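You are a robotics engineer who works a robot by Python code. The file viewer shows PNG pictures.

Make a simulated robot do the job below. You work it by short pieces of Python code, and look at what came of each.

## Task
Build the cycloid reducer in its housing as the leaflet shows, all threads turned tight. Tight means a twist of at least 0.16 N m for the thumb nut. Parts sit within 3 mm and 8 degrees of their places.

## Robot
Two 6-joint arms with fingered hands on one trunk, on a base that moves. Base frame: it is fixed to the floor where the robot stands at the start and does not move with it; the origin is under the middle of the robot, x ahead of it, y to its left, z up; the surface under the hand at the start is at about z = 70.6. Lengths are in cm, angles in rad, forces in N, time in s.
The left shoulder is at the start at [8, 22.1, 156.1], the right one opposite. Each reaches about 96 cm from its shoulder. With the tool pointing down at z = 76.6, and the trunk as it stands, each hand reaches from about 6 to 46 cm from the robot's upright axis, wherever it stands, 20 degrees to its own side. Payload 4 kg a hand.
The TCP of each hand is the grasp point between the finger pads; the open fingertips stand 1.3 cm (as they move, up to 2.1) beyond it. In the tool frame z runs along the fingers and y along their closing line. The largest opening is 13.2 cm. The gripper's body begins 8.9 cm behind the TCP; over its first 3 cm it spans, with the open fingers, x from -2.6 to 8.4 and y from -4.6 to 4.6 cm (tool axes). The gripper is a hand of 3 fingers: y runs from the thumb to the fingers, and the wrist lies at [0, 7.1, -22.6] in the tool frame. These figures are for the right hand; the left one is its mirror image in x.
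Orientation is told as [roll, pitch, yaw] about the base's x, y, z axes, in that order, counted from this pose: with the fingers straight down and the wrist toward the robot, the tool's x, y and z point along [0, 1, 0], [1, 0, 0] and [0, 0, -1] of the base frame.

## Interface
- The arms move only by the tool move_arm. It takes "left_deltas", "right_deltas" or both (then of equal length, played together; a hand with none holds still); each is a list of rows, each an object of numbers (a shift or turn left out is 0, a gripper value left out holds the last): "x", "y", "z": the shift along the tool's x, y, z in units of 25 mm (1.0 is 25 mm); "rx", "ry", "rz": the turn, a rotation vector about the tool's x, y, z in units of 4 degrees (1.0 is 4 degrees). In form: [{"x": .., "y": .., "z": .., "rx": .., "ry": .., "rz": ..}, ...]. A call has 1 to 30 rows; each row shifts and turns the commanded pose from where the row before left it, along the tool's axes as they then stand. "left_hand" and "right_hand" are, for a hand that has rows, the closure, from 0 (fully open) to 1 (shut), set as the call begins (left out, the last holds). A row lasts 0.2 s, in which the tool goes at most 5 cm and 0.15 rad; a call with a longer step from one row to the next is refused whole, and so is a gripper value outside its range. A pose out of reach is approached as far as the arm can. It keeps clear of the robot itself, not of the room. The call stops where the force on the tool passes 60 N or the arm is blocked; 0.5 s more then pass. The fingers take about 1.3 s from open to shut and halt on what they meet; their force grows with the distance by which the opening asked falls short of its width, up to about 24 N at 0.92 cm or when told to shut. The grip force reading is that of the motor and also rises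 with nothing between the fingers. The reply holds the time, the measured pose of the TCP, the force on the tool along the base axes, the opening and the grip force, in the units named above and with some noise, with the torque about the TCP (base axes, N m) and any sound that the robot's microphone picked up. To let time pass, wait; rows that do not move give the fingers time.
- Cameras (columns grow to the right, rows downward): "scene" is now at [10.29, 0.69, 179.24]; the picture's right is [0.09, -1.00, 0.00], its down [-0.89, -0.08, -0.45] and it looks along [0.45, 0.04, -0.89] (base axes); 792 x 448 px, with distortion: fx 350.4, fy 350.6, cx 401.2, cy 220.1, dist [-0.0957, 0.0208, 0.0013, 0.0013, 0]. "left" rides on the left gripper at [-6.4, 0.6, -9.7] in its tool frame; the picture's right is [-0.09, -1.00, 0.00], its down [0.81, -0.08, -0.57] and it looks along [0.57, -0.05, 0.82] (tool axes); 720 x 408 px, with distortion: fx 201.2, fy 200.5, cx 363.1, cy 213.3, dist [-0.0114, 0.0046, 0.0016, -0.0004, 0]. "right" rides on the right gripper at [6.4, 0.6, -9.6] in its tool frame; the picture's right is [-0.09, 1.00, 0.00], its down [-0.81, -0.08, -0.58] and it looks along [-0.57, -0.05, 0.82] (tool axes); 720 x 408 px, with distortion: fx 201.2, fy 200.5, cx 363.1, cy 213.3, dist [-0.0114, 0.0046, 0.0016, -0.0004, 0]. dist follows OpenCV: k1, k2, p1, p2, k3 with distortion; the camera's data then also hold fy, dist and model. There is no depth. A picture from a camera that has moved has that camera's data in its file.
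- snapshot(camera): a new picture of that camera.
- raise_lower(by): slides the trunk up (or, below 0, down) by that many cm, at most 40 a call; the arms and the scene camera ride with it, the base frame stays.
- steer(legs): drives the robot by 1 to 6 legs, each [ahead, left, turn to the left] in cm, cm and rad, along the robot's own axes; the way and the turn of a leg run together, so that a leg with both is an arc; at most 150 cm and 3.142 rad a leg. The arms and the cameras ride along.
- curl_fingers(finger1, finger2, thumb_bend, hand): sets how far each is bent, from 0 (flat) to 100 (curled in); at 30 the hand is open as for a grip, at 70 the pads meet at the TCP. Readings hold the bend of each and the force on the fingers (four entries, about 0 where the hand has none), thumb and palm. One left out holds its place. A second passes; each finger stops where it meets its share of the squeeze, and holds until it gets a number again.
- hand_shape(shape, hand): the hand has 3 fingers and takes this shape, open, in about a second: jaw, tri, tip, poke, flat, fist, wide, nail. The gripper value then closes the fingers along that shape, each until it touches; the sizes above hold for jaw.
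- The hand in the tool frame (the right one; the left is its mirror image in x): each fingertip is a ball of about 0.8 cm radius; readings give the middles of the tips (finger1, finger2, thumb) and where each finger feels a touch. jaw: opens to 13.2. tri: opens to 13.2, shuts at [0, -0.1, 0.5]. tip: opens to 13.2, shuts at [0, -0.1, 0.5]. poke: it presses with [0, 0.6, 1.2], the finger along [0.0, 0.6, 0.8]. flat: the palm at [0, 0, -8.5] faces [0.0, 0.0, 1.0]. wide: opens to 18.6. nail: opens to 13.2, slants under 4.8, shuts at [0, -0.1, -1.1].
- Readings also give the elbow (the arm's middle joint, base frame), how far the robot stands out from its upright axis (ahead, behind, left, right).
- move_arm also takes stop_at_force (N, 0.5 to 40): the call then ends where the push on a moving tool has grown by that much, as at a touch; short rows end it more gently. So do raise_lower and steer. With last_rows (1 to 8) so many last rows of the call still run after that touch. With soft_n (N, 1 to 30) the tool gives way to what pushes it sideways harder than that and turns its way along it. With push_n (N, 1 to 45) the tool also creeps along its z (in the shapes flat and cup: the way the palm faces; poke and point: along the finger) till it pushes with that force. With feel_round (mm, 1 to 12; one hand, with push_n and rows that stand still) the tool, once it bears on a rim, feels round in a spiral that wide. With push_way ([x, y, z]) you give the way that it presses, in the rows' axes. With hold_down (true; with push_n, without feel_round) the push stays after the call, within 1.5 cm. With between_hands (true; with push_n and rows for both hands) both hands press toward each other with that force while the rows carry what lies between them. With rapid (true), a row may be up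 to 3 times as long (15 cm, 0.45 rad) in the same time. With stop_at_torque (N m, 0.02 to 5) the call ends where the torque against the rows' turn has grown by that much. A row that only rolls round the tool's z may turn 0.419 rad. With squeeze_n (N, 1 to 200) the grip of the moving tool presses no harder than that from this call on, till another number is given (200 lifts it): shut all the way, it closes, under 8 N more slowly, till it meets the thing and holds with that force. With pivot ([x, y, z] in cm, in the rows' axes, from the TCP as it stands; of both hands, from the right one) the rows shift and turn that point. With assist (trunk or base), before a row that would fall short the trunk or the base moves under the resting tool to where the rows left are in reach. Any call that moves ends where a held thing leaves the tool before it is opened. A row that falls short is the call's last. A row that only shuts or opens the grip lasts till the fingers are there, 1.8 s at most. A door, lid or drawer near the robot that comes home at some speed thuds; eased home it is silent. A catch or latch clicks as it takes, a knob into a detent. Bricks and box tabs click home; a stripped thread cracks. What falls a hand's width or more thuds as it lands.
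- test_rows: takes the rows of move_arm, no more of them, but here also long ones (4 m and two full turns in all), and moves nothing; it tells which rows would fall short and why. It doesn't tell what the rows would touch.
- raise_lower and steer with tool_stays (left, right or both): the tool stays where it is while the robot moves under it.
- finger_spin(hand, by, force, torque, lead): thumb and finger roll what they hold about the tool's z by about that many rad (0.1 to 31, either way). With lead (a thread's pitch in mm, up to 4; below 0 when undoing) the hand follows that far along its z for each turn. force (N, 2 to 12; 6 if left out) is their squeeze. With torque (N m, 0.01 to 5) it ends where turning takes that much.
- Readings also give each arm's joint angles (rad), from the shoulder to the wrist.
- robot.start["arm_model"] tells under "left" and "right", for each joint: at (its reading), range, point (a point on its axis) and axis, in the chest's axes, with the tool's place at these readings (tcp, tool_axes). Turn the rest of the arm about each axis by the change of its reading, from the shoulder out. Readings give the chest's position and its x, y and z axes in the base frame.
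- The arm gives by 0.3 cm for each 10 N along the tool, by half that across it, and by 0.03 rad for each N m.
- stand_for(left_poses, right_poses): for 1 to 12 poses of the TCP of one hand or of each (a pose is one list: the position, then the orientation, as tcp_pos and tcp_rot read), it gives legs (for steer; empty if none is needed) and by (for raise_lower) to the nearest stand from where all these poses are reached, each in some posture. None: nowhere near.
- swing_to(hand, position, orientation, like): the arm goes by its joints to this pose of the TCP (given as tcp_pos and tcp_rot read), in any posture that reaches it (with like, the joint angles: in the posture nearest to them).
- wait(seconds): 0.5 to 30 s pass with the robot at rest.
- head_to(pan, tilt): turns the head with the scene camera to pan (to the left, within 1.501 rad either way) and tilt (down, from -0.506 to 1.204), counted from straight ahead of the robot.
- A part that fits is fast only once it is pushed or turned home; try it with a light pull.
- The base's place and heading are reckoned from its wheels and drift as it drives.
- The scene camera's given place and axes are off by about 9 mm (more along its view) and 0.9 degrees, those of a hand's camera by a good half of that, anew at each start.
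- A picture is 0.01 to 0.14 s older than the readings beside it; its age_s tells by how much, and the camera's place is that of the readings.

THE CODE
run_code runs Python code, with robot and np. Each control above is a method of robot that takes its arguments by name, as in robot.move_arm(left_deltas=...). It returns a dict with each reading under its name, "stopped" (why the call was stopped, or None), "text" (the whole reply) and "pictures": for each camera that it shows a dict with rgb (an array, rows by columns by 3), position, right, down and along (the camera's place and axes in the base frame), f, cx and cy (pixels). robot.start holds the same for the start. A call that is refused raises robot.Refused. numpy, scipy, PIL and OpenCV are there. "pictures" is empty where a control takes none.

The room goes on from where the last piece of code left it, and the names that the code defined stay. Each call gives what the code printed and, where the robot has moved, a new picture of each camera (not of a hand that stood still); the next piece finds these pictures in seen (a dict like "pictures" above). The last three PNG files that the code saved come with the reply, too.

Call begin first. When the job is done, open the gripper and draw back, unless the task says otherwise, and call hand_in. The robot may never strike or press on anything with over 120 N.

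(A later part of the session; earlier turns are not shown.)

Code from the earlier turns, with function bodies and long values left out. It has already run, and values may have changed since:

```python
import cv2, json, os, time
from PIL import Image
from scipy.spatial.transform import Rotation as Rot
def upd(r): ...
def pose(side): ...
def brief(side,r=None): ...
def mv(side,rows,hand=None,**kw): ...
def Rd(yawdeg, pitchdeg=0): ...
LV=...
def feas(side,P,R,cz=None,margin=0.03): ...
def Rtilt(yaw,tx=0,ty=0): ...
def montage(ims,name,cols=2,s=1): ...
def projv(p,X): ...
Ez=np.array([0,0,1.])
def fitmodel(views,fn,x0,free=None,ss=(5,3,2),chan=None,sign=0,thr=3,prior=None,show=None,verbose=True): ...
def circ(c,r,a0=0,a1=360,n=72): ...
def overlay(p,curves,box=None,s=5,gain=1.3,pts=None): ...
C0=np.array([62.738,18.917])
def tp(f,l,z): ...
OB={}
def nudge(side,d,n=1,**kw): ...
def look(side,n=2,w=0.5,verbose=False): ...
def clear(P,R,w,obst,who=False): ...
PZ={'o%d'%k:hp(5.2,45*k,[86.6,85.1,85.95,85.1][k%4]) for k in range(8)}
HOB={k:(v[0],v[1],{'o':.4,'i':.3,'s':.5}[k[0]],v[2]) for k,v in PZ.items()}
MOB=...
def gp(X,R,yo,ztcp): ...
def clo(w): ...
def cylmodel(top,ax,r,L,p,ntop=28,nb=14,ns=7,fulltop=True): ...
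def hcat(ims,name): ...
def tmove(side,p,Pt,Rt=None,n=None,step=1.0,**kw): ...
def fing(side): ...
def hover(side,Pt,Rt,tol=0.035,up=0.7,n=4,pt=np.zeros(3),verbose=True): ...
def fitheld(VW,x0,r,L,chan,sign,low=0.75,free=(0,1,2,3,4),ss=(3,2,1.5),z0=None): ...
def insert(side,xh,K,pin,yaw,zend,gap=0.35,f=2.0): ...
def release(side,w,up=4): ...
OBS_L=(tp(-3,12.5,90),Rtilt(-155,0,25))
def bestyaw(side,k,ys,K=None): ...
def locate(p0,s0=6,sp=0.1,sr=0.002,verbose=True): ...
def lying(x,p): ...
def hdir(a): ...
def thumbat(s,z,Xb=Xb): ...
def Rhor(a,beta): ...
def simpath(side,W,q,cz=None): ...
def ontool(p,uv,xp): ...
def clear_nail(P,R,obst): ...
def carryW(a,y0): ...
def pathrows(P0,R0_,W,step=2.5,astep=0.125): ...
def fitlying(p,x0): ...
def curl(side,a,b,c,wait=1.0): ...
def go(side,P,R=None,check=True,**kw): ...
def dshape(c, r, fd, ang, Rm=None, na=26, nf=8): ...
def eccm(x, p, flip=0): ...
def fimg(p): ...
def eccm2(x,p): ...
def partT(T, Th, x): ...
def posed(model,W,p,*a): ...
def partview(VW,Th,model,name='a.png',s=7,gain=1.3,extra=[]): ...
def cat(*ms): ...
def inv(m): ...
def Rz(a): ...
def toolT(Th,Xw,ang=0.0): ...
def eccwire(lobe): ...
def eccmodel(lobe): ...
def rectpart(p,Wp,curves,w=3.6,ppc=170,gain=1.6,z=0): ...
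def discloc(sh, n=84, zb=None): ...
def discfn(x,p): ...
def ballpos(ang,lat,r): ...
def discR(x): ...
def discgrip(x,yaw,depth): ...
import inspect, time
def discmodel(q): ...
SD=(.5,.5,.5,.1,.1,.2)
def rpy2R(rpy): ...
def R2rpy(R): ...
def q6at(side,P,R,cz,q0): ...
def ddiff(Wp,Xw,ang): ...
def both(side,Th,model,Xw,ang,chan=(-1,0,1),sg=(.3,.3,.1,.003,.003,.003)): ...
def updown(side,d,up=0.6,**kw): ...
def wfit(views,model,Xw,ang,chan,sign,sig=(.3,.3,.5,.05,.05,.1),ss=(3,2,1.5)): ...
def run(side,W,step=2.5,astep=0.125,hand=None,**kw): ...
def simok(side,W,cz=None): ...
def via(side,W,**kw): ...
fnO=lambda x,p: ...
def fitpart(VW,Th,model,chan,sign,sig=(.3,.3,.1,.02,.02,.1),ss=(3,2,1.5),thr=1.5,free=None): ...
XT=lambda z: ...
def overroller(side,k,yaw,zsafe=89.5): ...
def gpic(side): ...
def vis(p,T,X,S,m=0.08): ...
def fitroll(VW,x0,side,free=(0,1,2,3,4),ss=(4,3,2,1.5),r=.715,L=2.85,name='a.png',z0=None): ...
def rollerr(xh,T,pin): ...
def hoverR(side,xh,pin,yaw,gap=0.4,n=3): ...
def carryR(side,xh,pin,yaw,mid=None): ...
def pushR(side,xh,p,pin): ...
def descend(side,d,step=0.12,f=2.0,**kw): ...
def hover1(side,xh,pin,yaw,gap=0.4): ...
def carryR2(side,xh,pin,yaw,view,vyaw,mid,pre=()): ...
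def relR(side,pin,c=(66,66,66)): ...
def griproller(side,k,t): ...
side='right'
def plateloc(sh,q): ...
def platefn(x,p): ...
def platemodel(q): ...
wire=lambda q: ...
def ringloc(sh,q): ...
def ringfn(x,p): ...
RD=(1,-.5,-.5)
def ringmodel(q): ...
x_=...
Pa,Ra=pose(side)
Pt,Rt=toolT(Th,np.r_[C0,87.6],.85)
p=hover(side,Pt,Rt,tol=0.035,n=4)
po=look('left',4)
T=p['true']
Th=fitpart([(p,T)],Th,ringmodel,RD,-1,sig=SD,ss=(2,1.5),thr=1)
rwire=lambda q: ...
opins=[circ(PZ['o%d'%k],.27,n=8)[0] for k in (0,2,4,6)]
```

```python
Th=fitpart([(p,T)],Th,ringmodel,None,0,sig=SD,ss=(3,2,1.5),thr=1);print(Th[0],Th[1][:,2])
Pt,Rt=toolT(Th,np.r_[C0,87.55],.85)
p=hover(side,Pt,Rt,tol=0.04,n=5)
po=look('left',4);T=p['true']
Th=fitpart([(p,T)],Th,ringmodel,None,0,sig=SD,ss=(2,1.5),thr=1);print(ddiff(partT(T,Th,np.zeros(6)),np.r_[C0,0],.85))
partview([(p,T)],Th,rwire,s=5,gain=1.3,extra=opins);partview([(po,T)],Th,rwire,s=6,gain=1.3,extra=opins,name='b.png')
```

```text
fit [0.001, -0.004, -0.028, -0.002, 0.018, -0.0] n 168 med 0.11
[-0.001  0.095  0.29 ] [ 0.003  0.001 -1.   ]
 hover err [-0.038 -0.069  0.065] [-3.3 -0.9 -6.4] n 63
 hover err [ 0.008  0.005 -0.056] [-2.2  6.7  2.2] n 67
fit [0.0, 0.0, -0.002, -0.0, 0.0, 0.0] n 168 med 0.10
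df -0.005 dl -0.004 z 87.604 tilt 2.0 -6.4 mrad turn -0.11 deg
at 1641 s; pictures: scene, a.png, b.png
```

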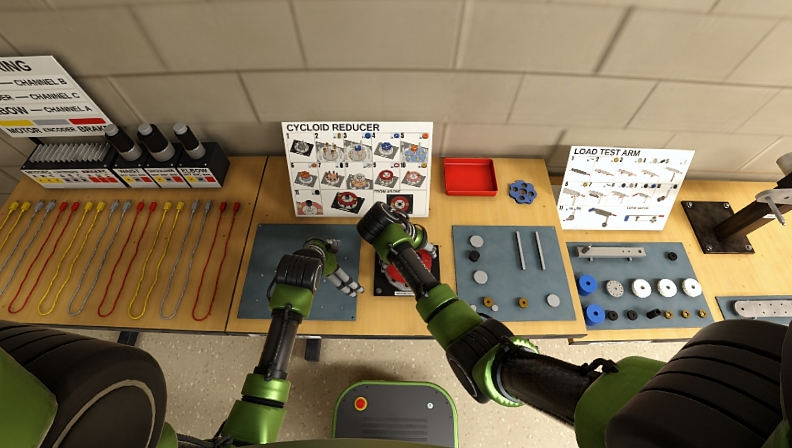

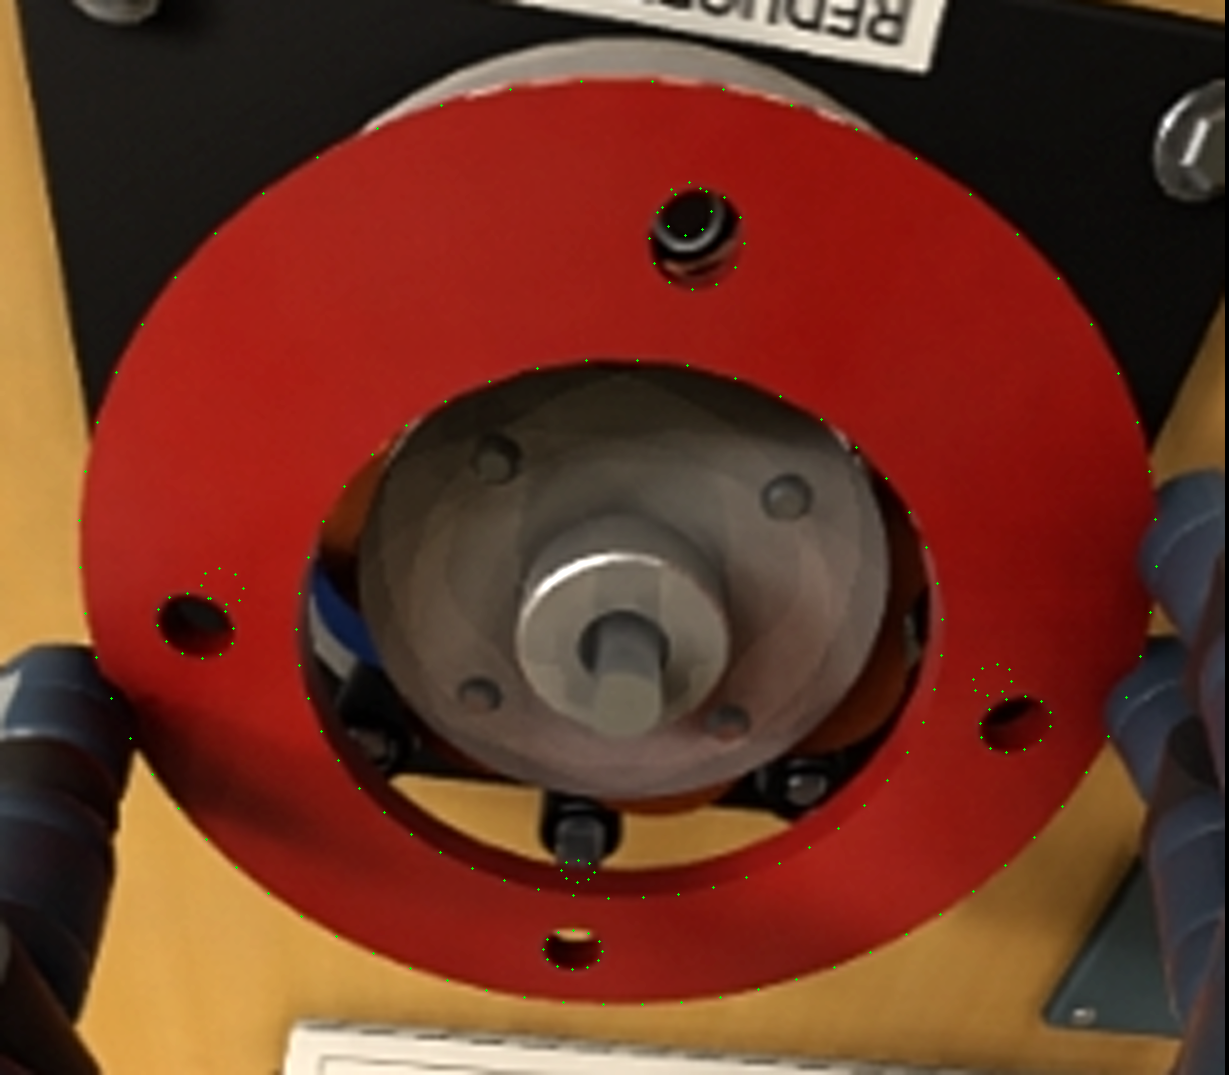

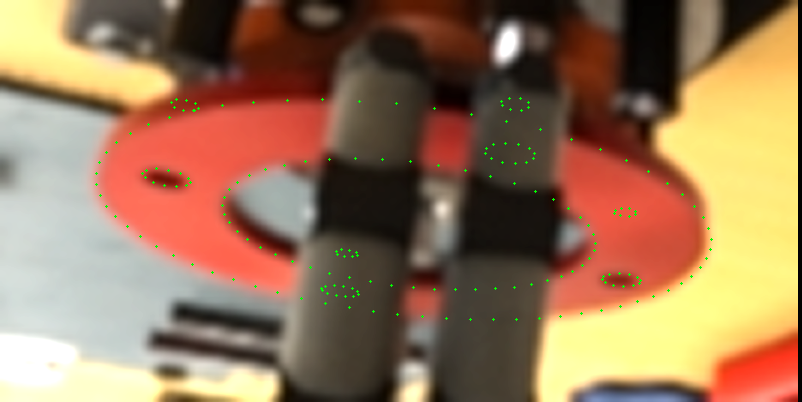

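```python
r=descend(side,2.1,step=.08,f=3);fing(side)
p=look(side,4);T=p['true']
Th=fitpart([(p,T)],Th,ringmodel,None,0,sig=SD,ss=(3,2,1.5),thr=1);print(Th[0],ddiff(partT(T,Th,np.zeros(6)),np.r_[C0,0],.85))
partview([(p,T)],Th,rwire,s=5,gain=1.3,extra=opins)
```

```text
right t 1646.7 pos [62.78, 18.83, 86.05] rot [-0.003, 0.002, 1.724] F [1.2, 1.6, 0.6] T [-0.03, -0.01, 0.02] w 12.91 g 9.2 stop stopped in row 27 (right hand): the force on the tool changed by as much as was asked; the commanded pose now lies on the row's line, as far along as the tool got
  w 12.91 g 9.2 tips [[1.21, 7.05, 0.54], [-1.2, 7.02, 0.62], [0.01, -7.17, 0.57]] ff [3.4, 4.6, 0.0, 0.1, 6.7, 0.0] touch [[1.09, 6.47, 0.45], [-1.13, 6.45, 0.54], [-0.11, -6.46, 0.39]]
fit [0.033, 0.013, 0.002, -0.001, 0.009, 0.001] n 159 med 0.12
[-0.036  0.103  0.29 ] df -0.018 dl -0.025 z 85.726 tilt -1.8 1.6 mrad turn -0.01 deg
at 1647 s; pictures: scene, right, a.png
```

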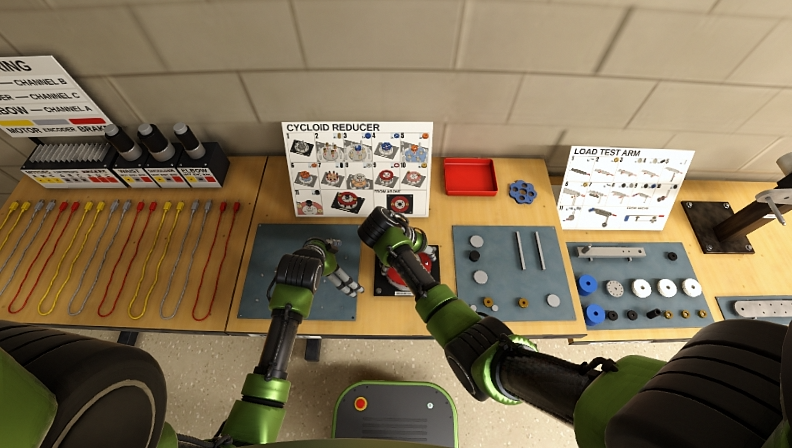

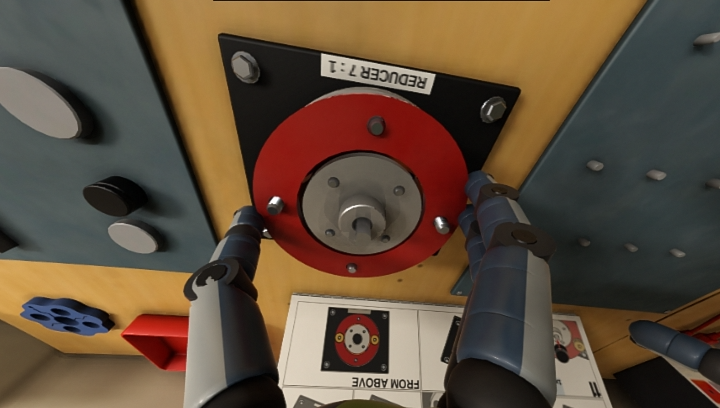

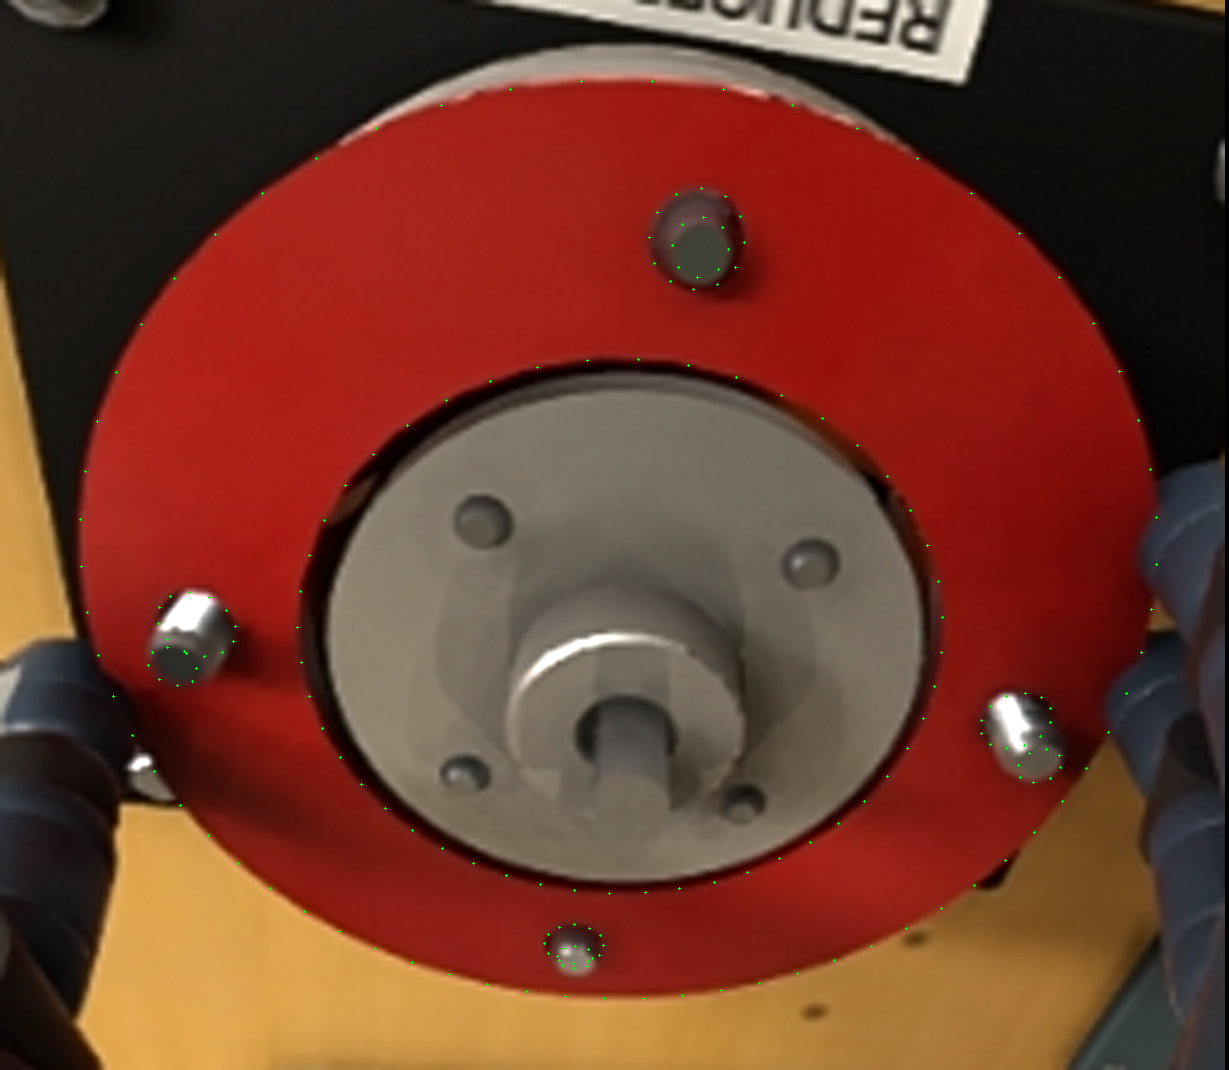

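```python
curl(side,27,27,27)
nudge(side,[0,0,3.5],n=6,stop_at_force=3);brief(side)
p=look(side,4)
WR=wfit([p],ringmodel,np.r_[C0,85.7],.85,None,0,ss=(3,2,1.5));print(p['nm'],ddiff(WR,np.r_[C0,0],.85))
HOB['ring']=(*C0,6.5,85.72)
via(side,[(np.r_[C0,92],Rd(110)),(tp(-6,-22,91),Rd(120))],hand=0.2,squeeze_n=200)
VN=[]
for f_,l_,z,yw in ((-9.7,-28,87,120),(-9.7,-28,86,80),(-9.7,-26,86.5,150)):
    if not simok(side,[(tp(f_,l_,z),Rd(yw))]): continue
    via(side,[(tp(f_,l_,z),Rd(yw))]);VN.append(look(side,5,verbose=True))
ims=[]
for k in ('nut1','nut2'):
    for q in VN:
        u=projv(q,np.r_[OB[k][:2],82][None])[0].astype(int);ims.append(cv2.resize(np.clip(np.asarray(q['rgb'])[u[1]-33:u[1]+33,u[0]-35:u[0]+35]*1.4,0,255).astype('u1'),None,fx=7,fy=7,interpolation=cv2.INTER_CUBIC))
montage(ims,'a.png',len(VN),1)
```

```text
[27.0, 27.0, 25.0]  w 13.97 g 0.1 tips [[1.19, 7.68, 0.41], [-1.22, 7.72, 0.36], [-0.03, -7.72, 0.29]] ff [0.0, 0.0, 0.1, 0.0, 0.0, 0.0] touch None
right t 1650.9 pos [62.58, 18.89, 89.4] rot [-0.001, 0.002, 1.722] F [0.1, 0.8, 0.1] T [0.02, -0.03, 0.01] w 13.97 g 0.2 stop None
fit [-0.01, -0.03, -0.007, -0.0, -0.002, 0.002] n 159 med 0.10
81 df -0.007 dl -0.031 z 85.693 tilt -0.4 -1.9 mrad turn 0.13 deg
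loc n 12 table 5 med 0.44 dpos [0.155 0.08  0.024] drot [ 0.4 -2.6  0. ] sd 0.070
loc n 18 table 2 med 0.13 dpos [ 0.037  0.026 -0.016] drot [-0.4 -0.3  0.2] sd 0.072
loc n 27 table 14 med 0.21 dpos [0.102 0.114 0.028] drot [ 0.9  1.6 -0.5] sd 0.058
at 1662 s; pictures: scene, right, a.png
```

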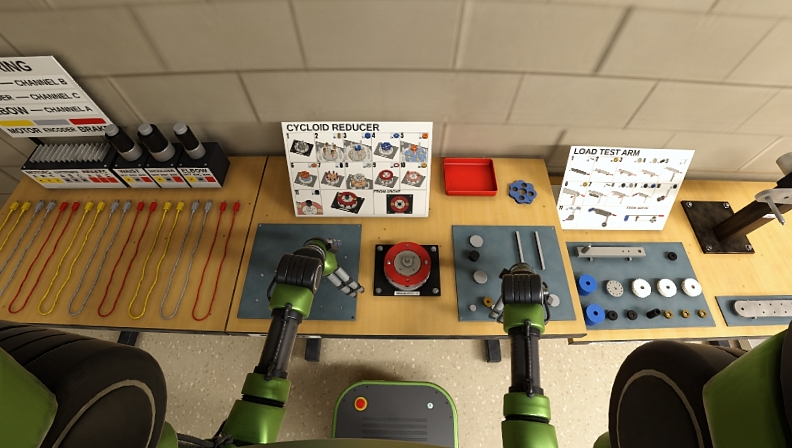

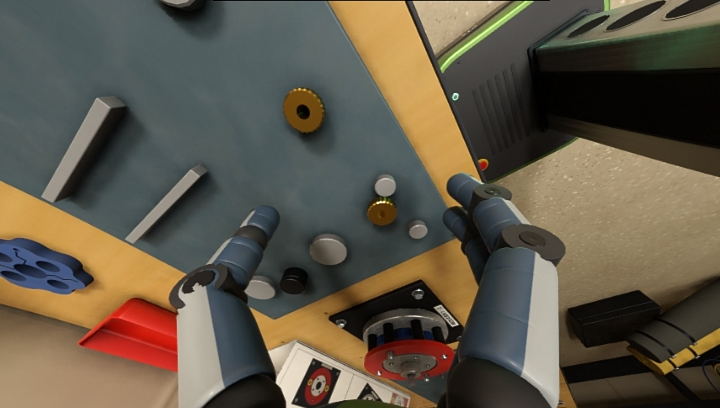

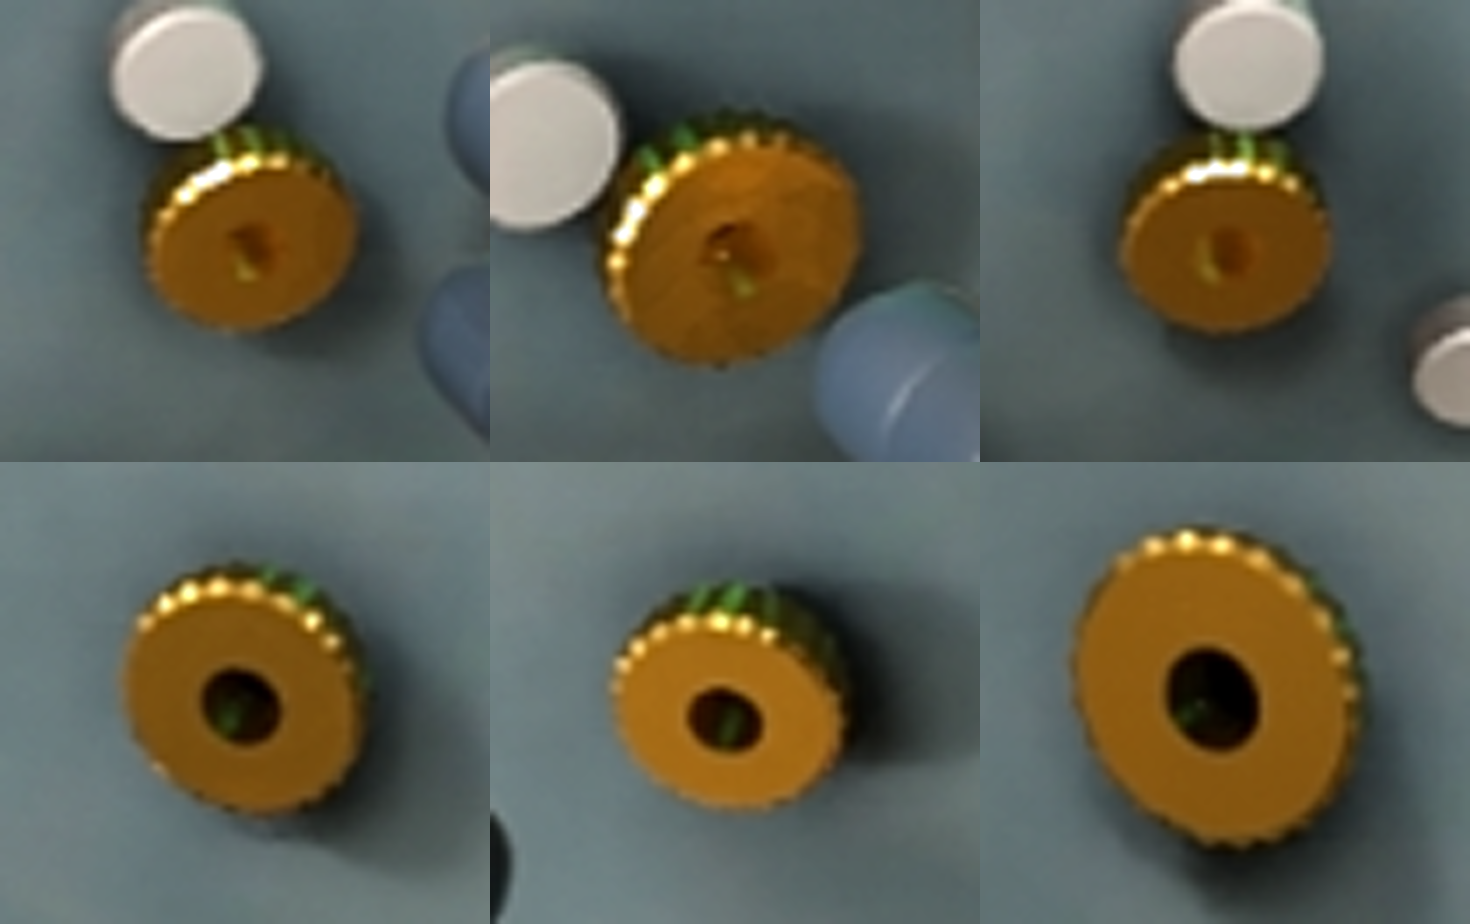

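```python
def nutloc(sh,q):
    return [tuple(v[:36] for v in cylmodel(np.zeros(3),Ez,sh[0],.6,q,ntop=36,fulltop=False)),inv(circ([0,0,0],sh[1],n=16))]
def nutfn(x,p):
    R=Rot.from_rotvec([x[3],x[4],0]).as_matrix();return posed(lambda q:cat(*nutloc(x[5:],q)),(x[:3],R),p)
XN={}
for k in ('nut1','nut2'):
    x=fitmodel(VN,nutfn,np.r_[OB[k],0,0,1.27,.42],free=[0,1,2,5],ss=(4,3),chan=(1,0,-1),sign=-1,thr=1)
    XN[k]=fitmodel(VN,nutfn,x,ss=(2,1.5),chan=(1,0,-1),sign=-1,thr=1)
Rs=Rd(90)@Rot.from_rotvec([0,np.radians(-40),0]).as_matrix();cam=np.array([6.4,.6,-9.6])
for f_ in (-8,):
    Ps=tp(-11,-27.5,87.5)
    print(Ps+Rs@cam, Rs@np.array([-.57,-.05,.82]), feas(side,Ps,Rs))
Rs=Rd(150)@Rot.from_rotvec([0,np.radians(-35),0]).as_matrix()
Ps=tp(-14,-36,87.0);print(Ps+Rs@cam, Rs@np.array([-.57,-.05,.82]), feas(side,Ps,Rs))
```

```text
fit [50.899, -2.494, 82.448, 0.0, 0.0, 1.253, 0.42] n 155 med 0.25
fit [50.881, -2.506, 82.475, 0.003, -0.014, 1.249, 0.322] n 149 med 0.16
fit [49.853, -12.121, 82.423, 0.0, 0.0, 1.231, 0.42] n 156 med 0.31
fit [49.882, -12.11, 82.423, -0.017, 0.08, 1.241, 0.448] n 156 med 0.25
[38.138 -5.694 90.74 ] [ 0.954 -0.144 -0.262] [array([ 0.076, -0.543,  0.   ,  1.822, -0.977, -0.816, -0.852])]
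[ 38.536 -23.929  91.193] [ 0.586  0.733 -0.345] [array([ 1.038, -0.226,  0.   ,  1.63 ,  0.892, -1.112,  2.561])]
at 1662 s; pictures: none, as the robot has not moved
```

```python
Rs=Rd(90)@Rot.from_rotvec([0,np.radians(-55),0]).as_matrix();Ps=tp(-11,-27.5,87.0)
print(Ps+Rs@cam,[ (Ps+Rs@np.array(v)).round(1) for v in ([8.4,0,-8.9],[8.4,0,-12],[0,7.1,-22.6],[2.8,8,1.3])],feas(side,Ps,Rs))
W=[(tp(-9.7,-27,88),Rd(110)),(tp(-11,-27.5,88),Rd(90)),(Ps,Rs)]
print(simok(side,W))
Pa,Ra=pose(side);rows=pathrows(Pa,Ra,W);print(robot.test_rows(right_deltas=rows)['text'][:300])
```

```text
[37.679 -5.649 87.264] [array([37. , -6.2, 85.2]), array([34.5, -5.9, 87. ]), array([ 31.4,   1.5, 100. ]), array([49.3,  0.6, 84. ])] [array([ 0.103, -0.575,  0.   ,  1.677, -1.432, -0.62 , -0.243])]
True
every row is in reach
right fingertips at the last pose, as now bent (base frame): [[49.4, -1.3, 85.6], [50.7, -1.3, 87.6], [48.8, -13.5, 86.7]]
at 1662 s; pictures: scene
```

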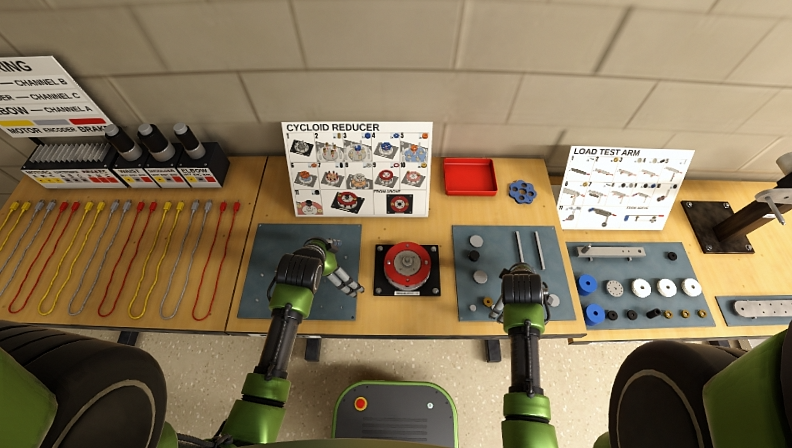

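```python
via(side,W,hand=0.0)
pS=look(side,6,verbose=True)
u=projv(pS,np.array([XN['nut1'][:3],XN['nut2'][:3],OB['knob']]));print(u)
ims=[cv2.resize(np.clip(np.asarray(pS['rgb'])[int(v[1])-25:int(v[1])+35,int(v[0])-35:int(v[0])+35][::-1,::-1]*1.4,0,255).astype('u1'),None,fx=7,fy=7,interpolation=cv2.INTER_CUBIC) for v in u-[0,10]]
hcat(ims,'a.png')
```

```text
loc n 61 table 0 med 0.12 dpos [0.057 0.06  0.142] drot [ 0.5 -2.1 -1.5] sd 0.077
[[429.609 140.018]
 [289.776 152.384]
 [422.71  174.976]]
at 1666 s; pictures: scene, right, a.png
```

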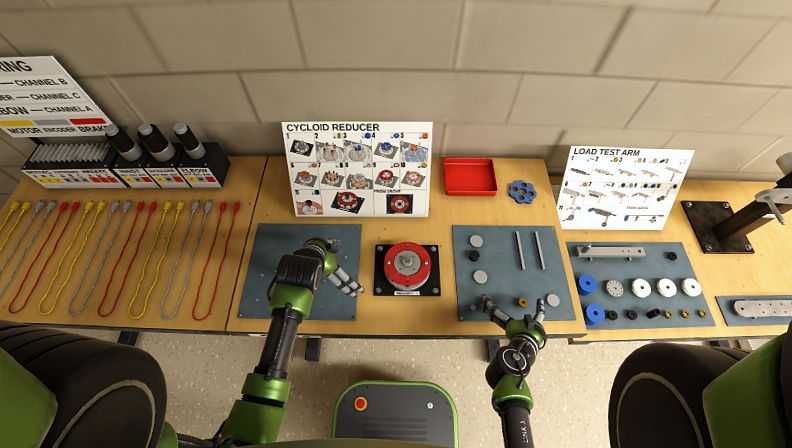

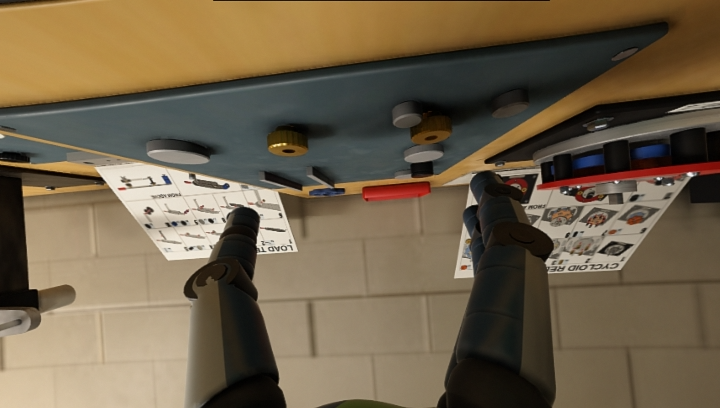

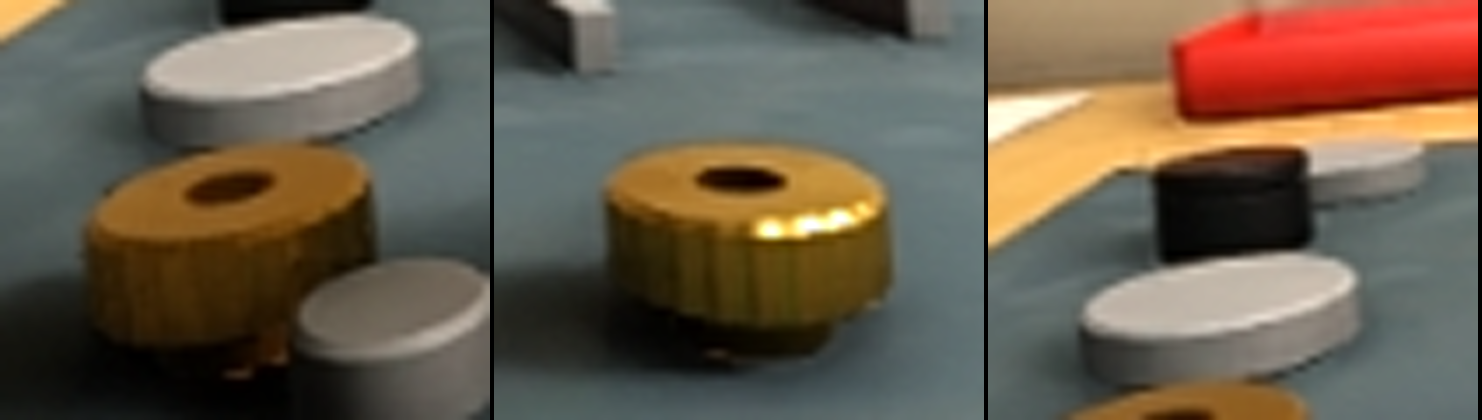

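```python
via(side,[(tp(-11,-27.5,88),Rd(90)),(tp(-9.7,-30,88),Rd(120))],hand=0.5)
import os
print(sorted(os.listdir('.'))[:60])
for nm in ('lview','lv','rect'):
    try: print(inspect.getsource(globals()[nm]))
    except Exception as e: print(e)
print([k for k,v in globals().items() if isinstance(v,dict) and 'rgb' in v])
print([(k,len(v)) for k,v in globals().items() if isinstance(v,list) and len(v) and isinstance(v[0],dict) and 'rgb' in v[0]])
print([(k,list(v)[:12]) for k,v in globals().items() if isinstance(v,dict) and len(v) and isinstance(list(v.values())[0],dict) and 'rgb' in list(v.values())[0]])
```

```text
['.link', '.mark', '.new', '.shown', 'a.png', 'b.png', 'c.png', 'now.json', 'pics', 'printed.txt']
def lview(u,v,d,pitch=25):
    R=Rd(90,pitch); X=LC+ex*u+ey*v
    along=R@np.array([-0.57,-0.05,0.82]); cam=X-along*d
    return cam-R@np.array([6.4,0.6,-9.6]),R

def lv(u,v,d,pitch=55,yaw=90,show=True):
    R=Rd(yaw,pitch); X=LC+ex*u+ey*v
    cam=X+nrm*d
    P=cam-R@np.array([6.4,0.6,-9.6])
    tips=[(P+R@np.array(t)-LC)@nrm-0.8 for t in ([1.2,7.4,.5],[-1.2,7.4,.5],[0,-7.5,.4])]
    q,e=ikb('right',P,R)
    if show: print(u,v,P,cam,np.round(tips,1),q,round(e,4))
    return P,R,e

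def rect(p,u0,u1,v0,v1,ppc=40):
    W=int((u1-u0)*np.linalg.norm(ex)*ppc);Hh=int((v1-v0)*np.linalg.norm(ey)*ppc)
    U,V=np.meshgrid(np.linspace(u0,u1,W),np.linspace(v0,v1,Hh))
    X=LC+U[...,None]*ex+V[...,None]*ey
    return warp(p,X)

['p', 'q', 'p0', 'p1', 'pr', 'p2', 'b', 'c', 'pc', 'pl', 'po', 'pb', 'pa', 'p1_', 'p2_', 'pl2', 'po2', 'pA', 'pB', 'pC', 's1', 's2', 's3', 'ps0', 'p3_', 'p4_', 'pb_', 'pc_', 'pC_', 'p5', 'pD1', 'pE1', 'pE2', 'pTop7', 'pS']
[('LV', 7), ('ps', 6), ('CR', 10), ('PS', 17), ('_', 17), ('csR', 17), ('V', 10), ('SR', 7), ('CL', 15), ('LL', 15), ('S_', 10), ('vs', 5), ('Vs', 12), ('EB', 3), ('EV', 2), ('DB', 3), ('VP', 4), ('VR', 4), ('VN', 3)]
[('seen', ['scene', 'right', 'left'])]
at 1670 s; pictures: scene, right
```

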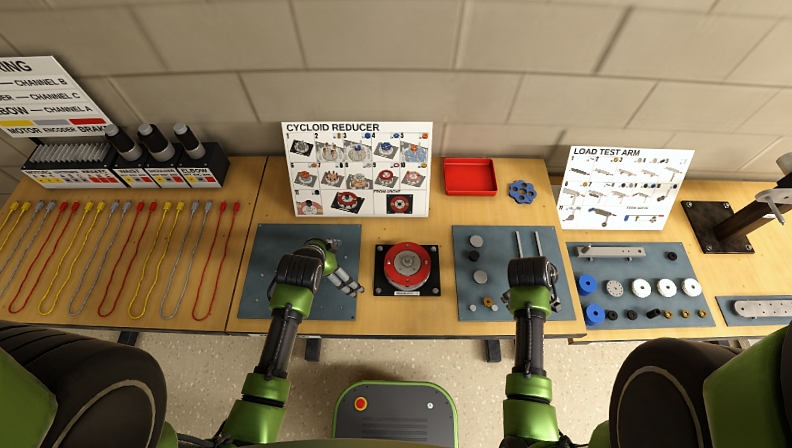

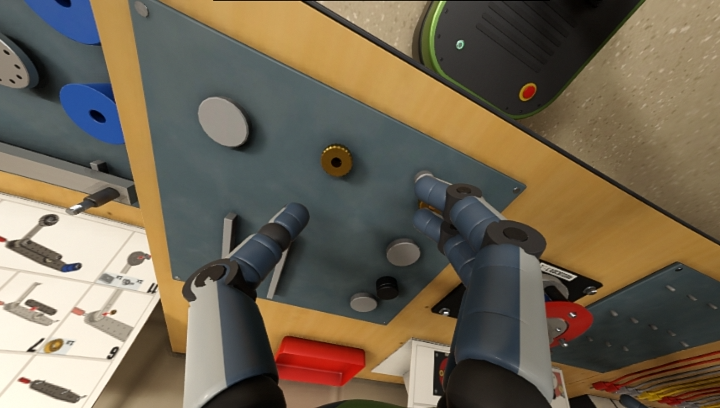

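```python
ims=[np.asarray(q['rgb'])[::-1,::-1] for q in LV]
montage(ims,'a.png',2,1)
```

```text
at 1670 s; pictures: a.png
```

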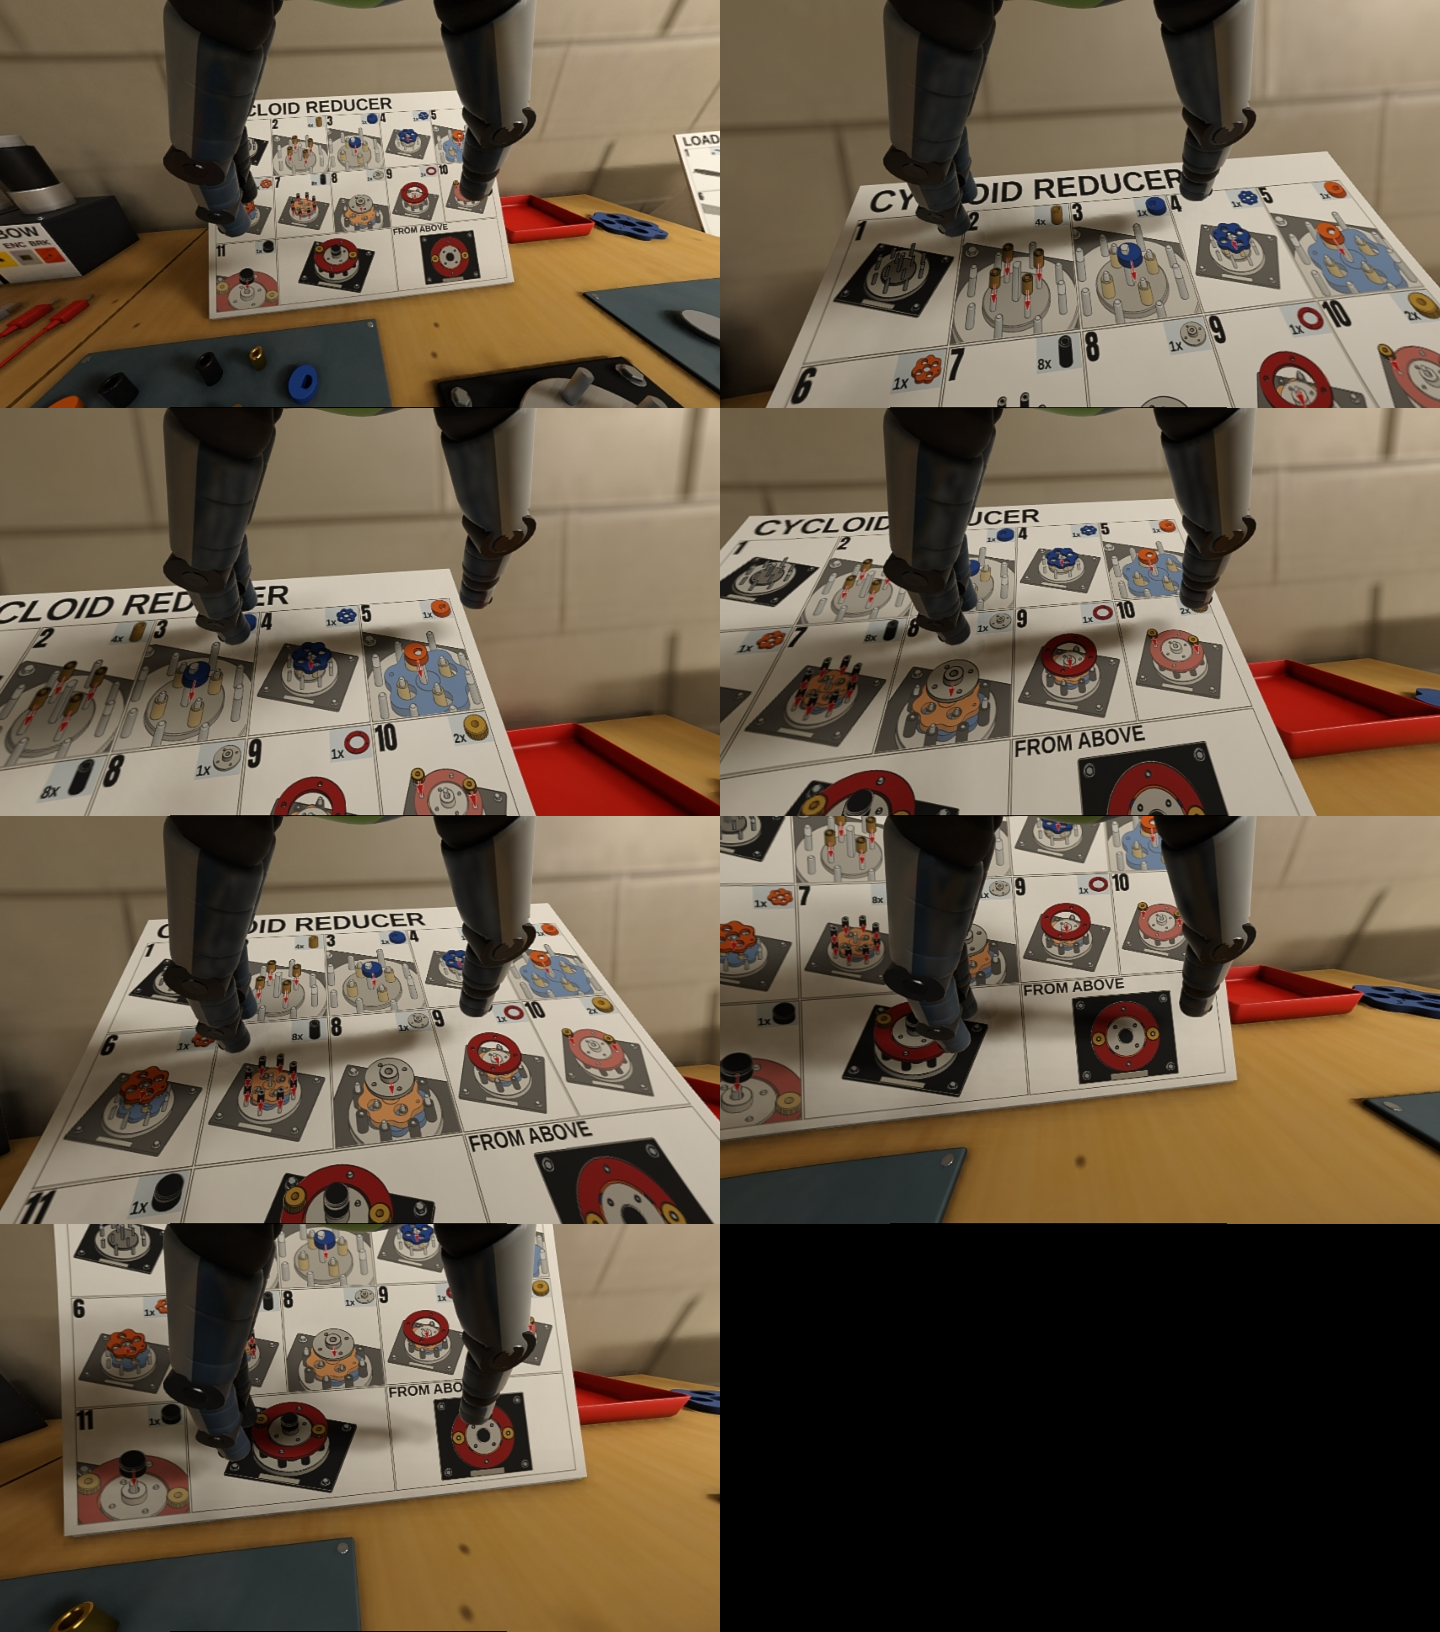

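```python
def cz_(im,x0,y0,x1,y1,s): return cv2.resize(np.clip(im[y0:y1,x0:x1]*1.3,0,255).astype('u1'),None,fx=s,fy=s,interpolation=cv2.INTER_CUBIC)
hcat([cz_(ims[2],390,295,510,408,6),cz_(ims[6],70,170,200,300,5)],'a.png')
hcat([cz_(ims[4],130,340,440,408,4)],'b.png')
```

```text
at 1670 s; pictures: a.png, b.png
```

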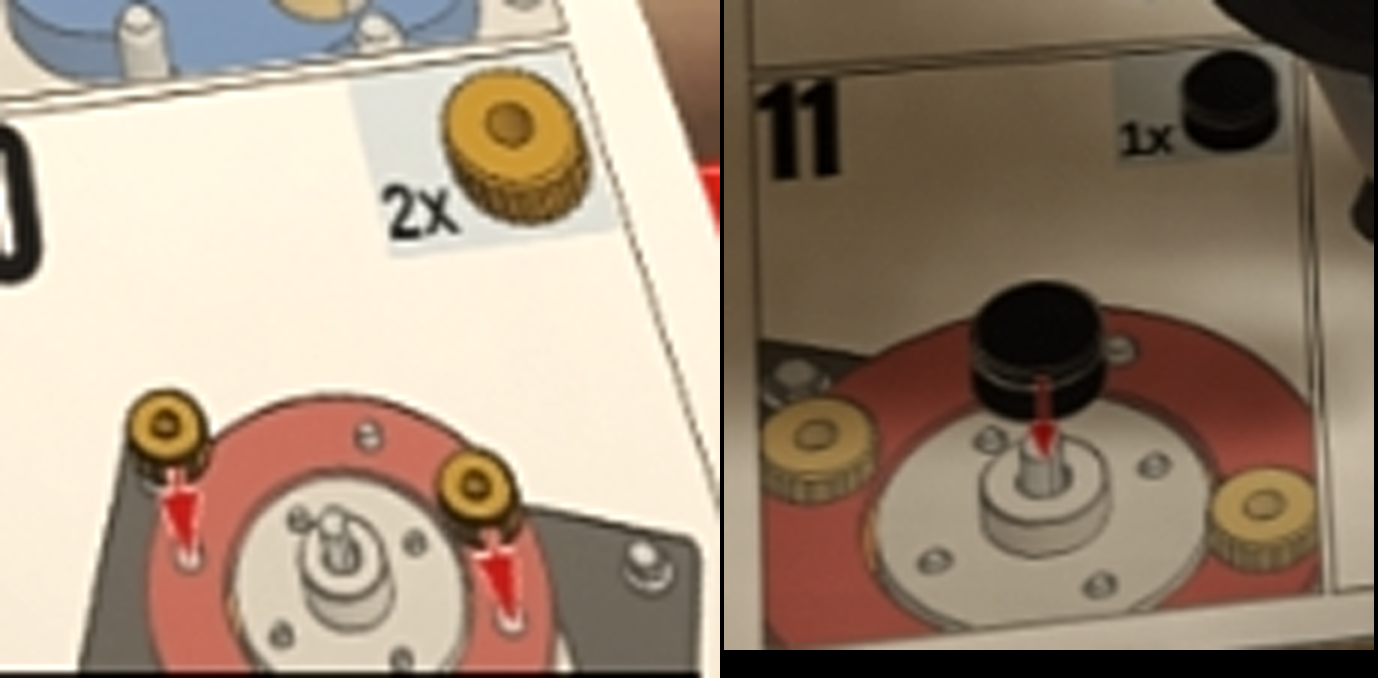

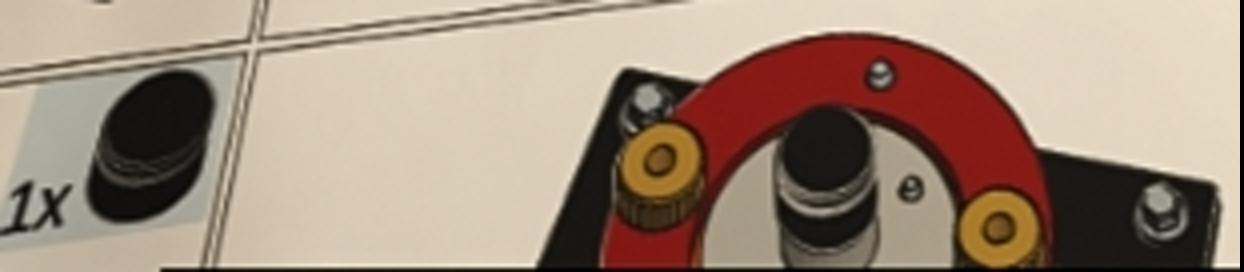

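```python
HN={'s':HOB['s'],'hubp':HOB['hubp'],'o2':HOB['o2'],'o6':HOB['o6']}
for pin in ('o0','o4'):
    print(pin,[(y,clear(gp(PZ[pin],Rd(y),.22,87.5),Rd(y),3.1,HN),[round(float(q[6]),1) for q in feas('right',gp(PZ[pin],Rd(y),.22,88),Rd(y))]) for y in range(30,235,15)])
k='nut2';xn=np.r_[XN[k][:2],82.45,0,0,1.245,.43]
def overnut(side,xn,yaw,w=3.5):
    R=Rtilt(yaw,-1.0,0)
    via(side,[(gp(xn[:3],R,.2,86),R),(gp(xn[:3],R,.2,84.6),R)],hand=clo(w),squeeze_n=200)
    p=look(side,4,verbose=True)
    x=fitmodel([p],nutfn,xn,free=[0,1],ss=(4,3,2,1.5),chan=(1,0,-1),sign=-1,thr=1);assert np.linalg.norm(x[:2]-xn[:2])<.4
    for i in range(3):
        Pg=gp(x[:3],R,.2,x[2]+.1)
        if i==0: tmove(side,p,Pg,R,step=.4,stop_at_force=3);brief(side)
        else: updown(side,Pg-T[0],up=.4,stop_at_force=3)
        p=look(side,4);T=p['true']
        x=fitmodel([p],nutfn,x,free=[0,1],ss=(3,2,1.5),chan=(1,0,-1),sign=-1,thr=1,verbose=False)
        t=T[1].T@(x[:3]-T[0]);print('in tool',t,p['nm'])
        if np.hypot(t[0],t[1]-.2)<.1 and abs(t[2]-.1)<.12: break
    Image.fromarray(overlay(p,[nutfn(x,p)[0]],box=(290,150,430,250),s=6,gain=1.3)).save('a.png')
    return x,p
xn,p=overnut(side,xn,120)
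```

```text
o0 [(30, 1.17, []), (45, 0.6, []), (60, 0.17, []), (75, -0.23, [-0.9]), (90, 0.34, [-1.2]), (105, -0.21, [-1.4]), (120, 0.08, [-1.6]), (135, 0.54, [-1.8]), (150, 1.09, [-2.0]), (165, 1.67, [-2.3]), (180, 2.3, [-2.6]), (195, 2.93, []), (210, 2.3, [2.8]), (225, 1.62, [2.5])]
o4 [(30, 2.3, []), (45, 1.62, []), (60, 0.96, []), (75, 0.46, [-0.7]), (90, 0.27, [-1.0]), (105, 0.43, [-1.2]), (120, 0.89, [-1.4]), (135, 1.54, [-1.6]), (150, 2.22, [-1.8]), (165, 2.91, [-2.1]), (180, 2.37, [-2.4]), (195, 1.74, [-2.7]), (210, 1.17, []), (225, 0.6, [2.8])]
loc n 9 table 9 med 0.45 dpos [-0.032  0.059  0.036] drot [0.7 0.2 1.1] sd 0.081
fit [49.858, -12.217, 82.45, 0.0, 0.0, 1.245, 0.43] n 52 med 0.23
right t 1672.9 pos [49.79, -12.52, 82.33] rot [0.001, -0.019, 1.998] F [0.0, 0.5, 0.3] T [0.01, 0.02, -0.01] w 3.52 g 0.1 stop None
in tool [-0.094  0.313  0.131] 6
in tool [ 0.218  0.201 -0.007] 3
in tool [-0.114  0.16   0.162] 7
at 1678 s; pictures: scene, right, a.png
```

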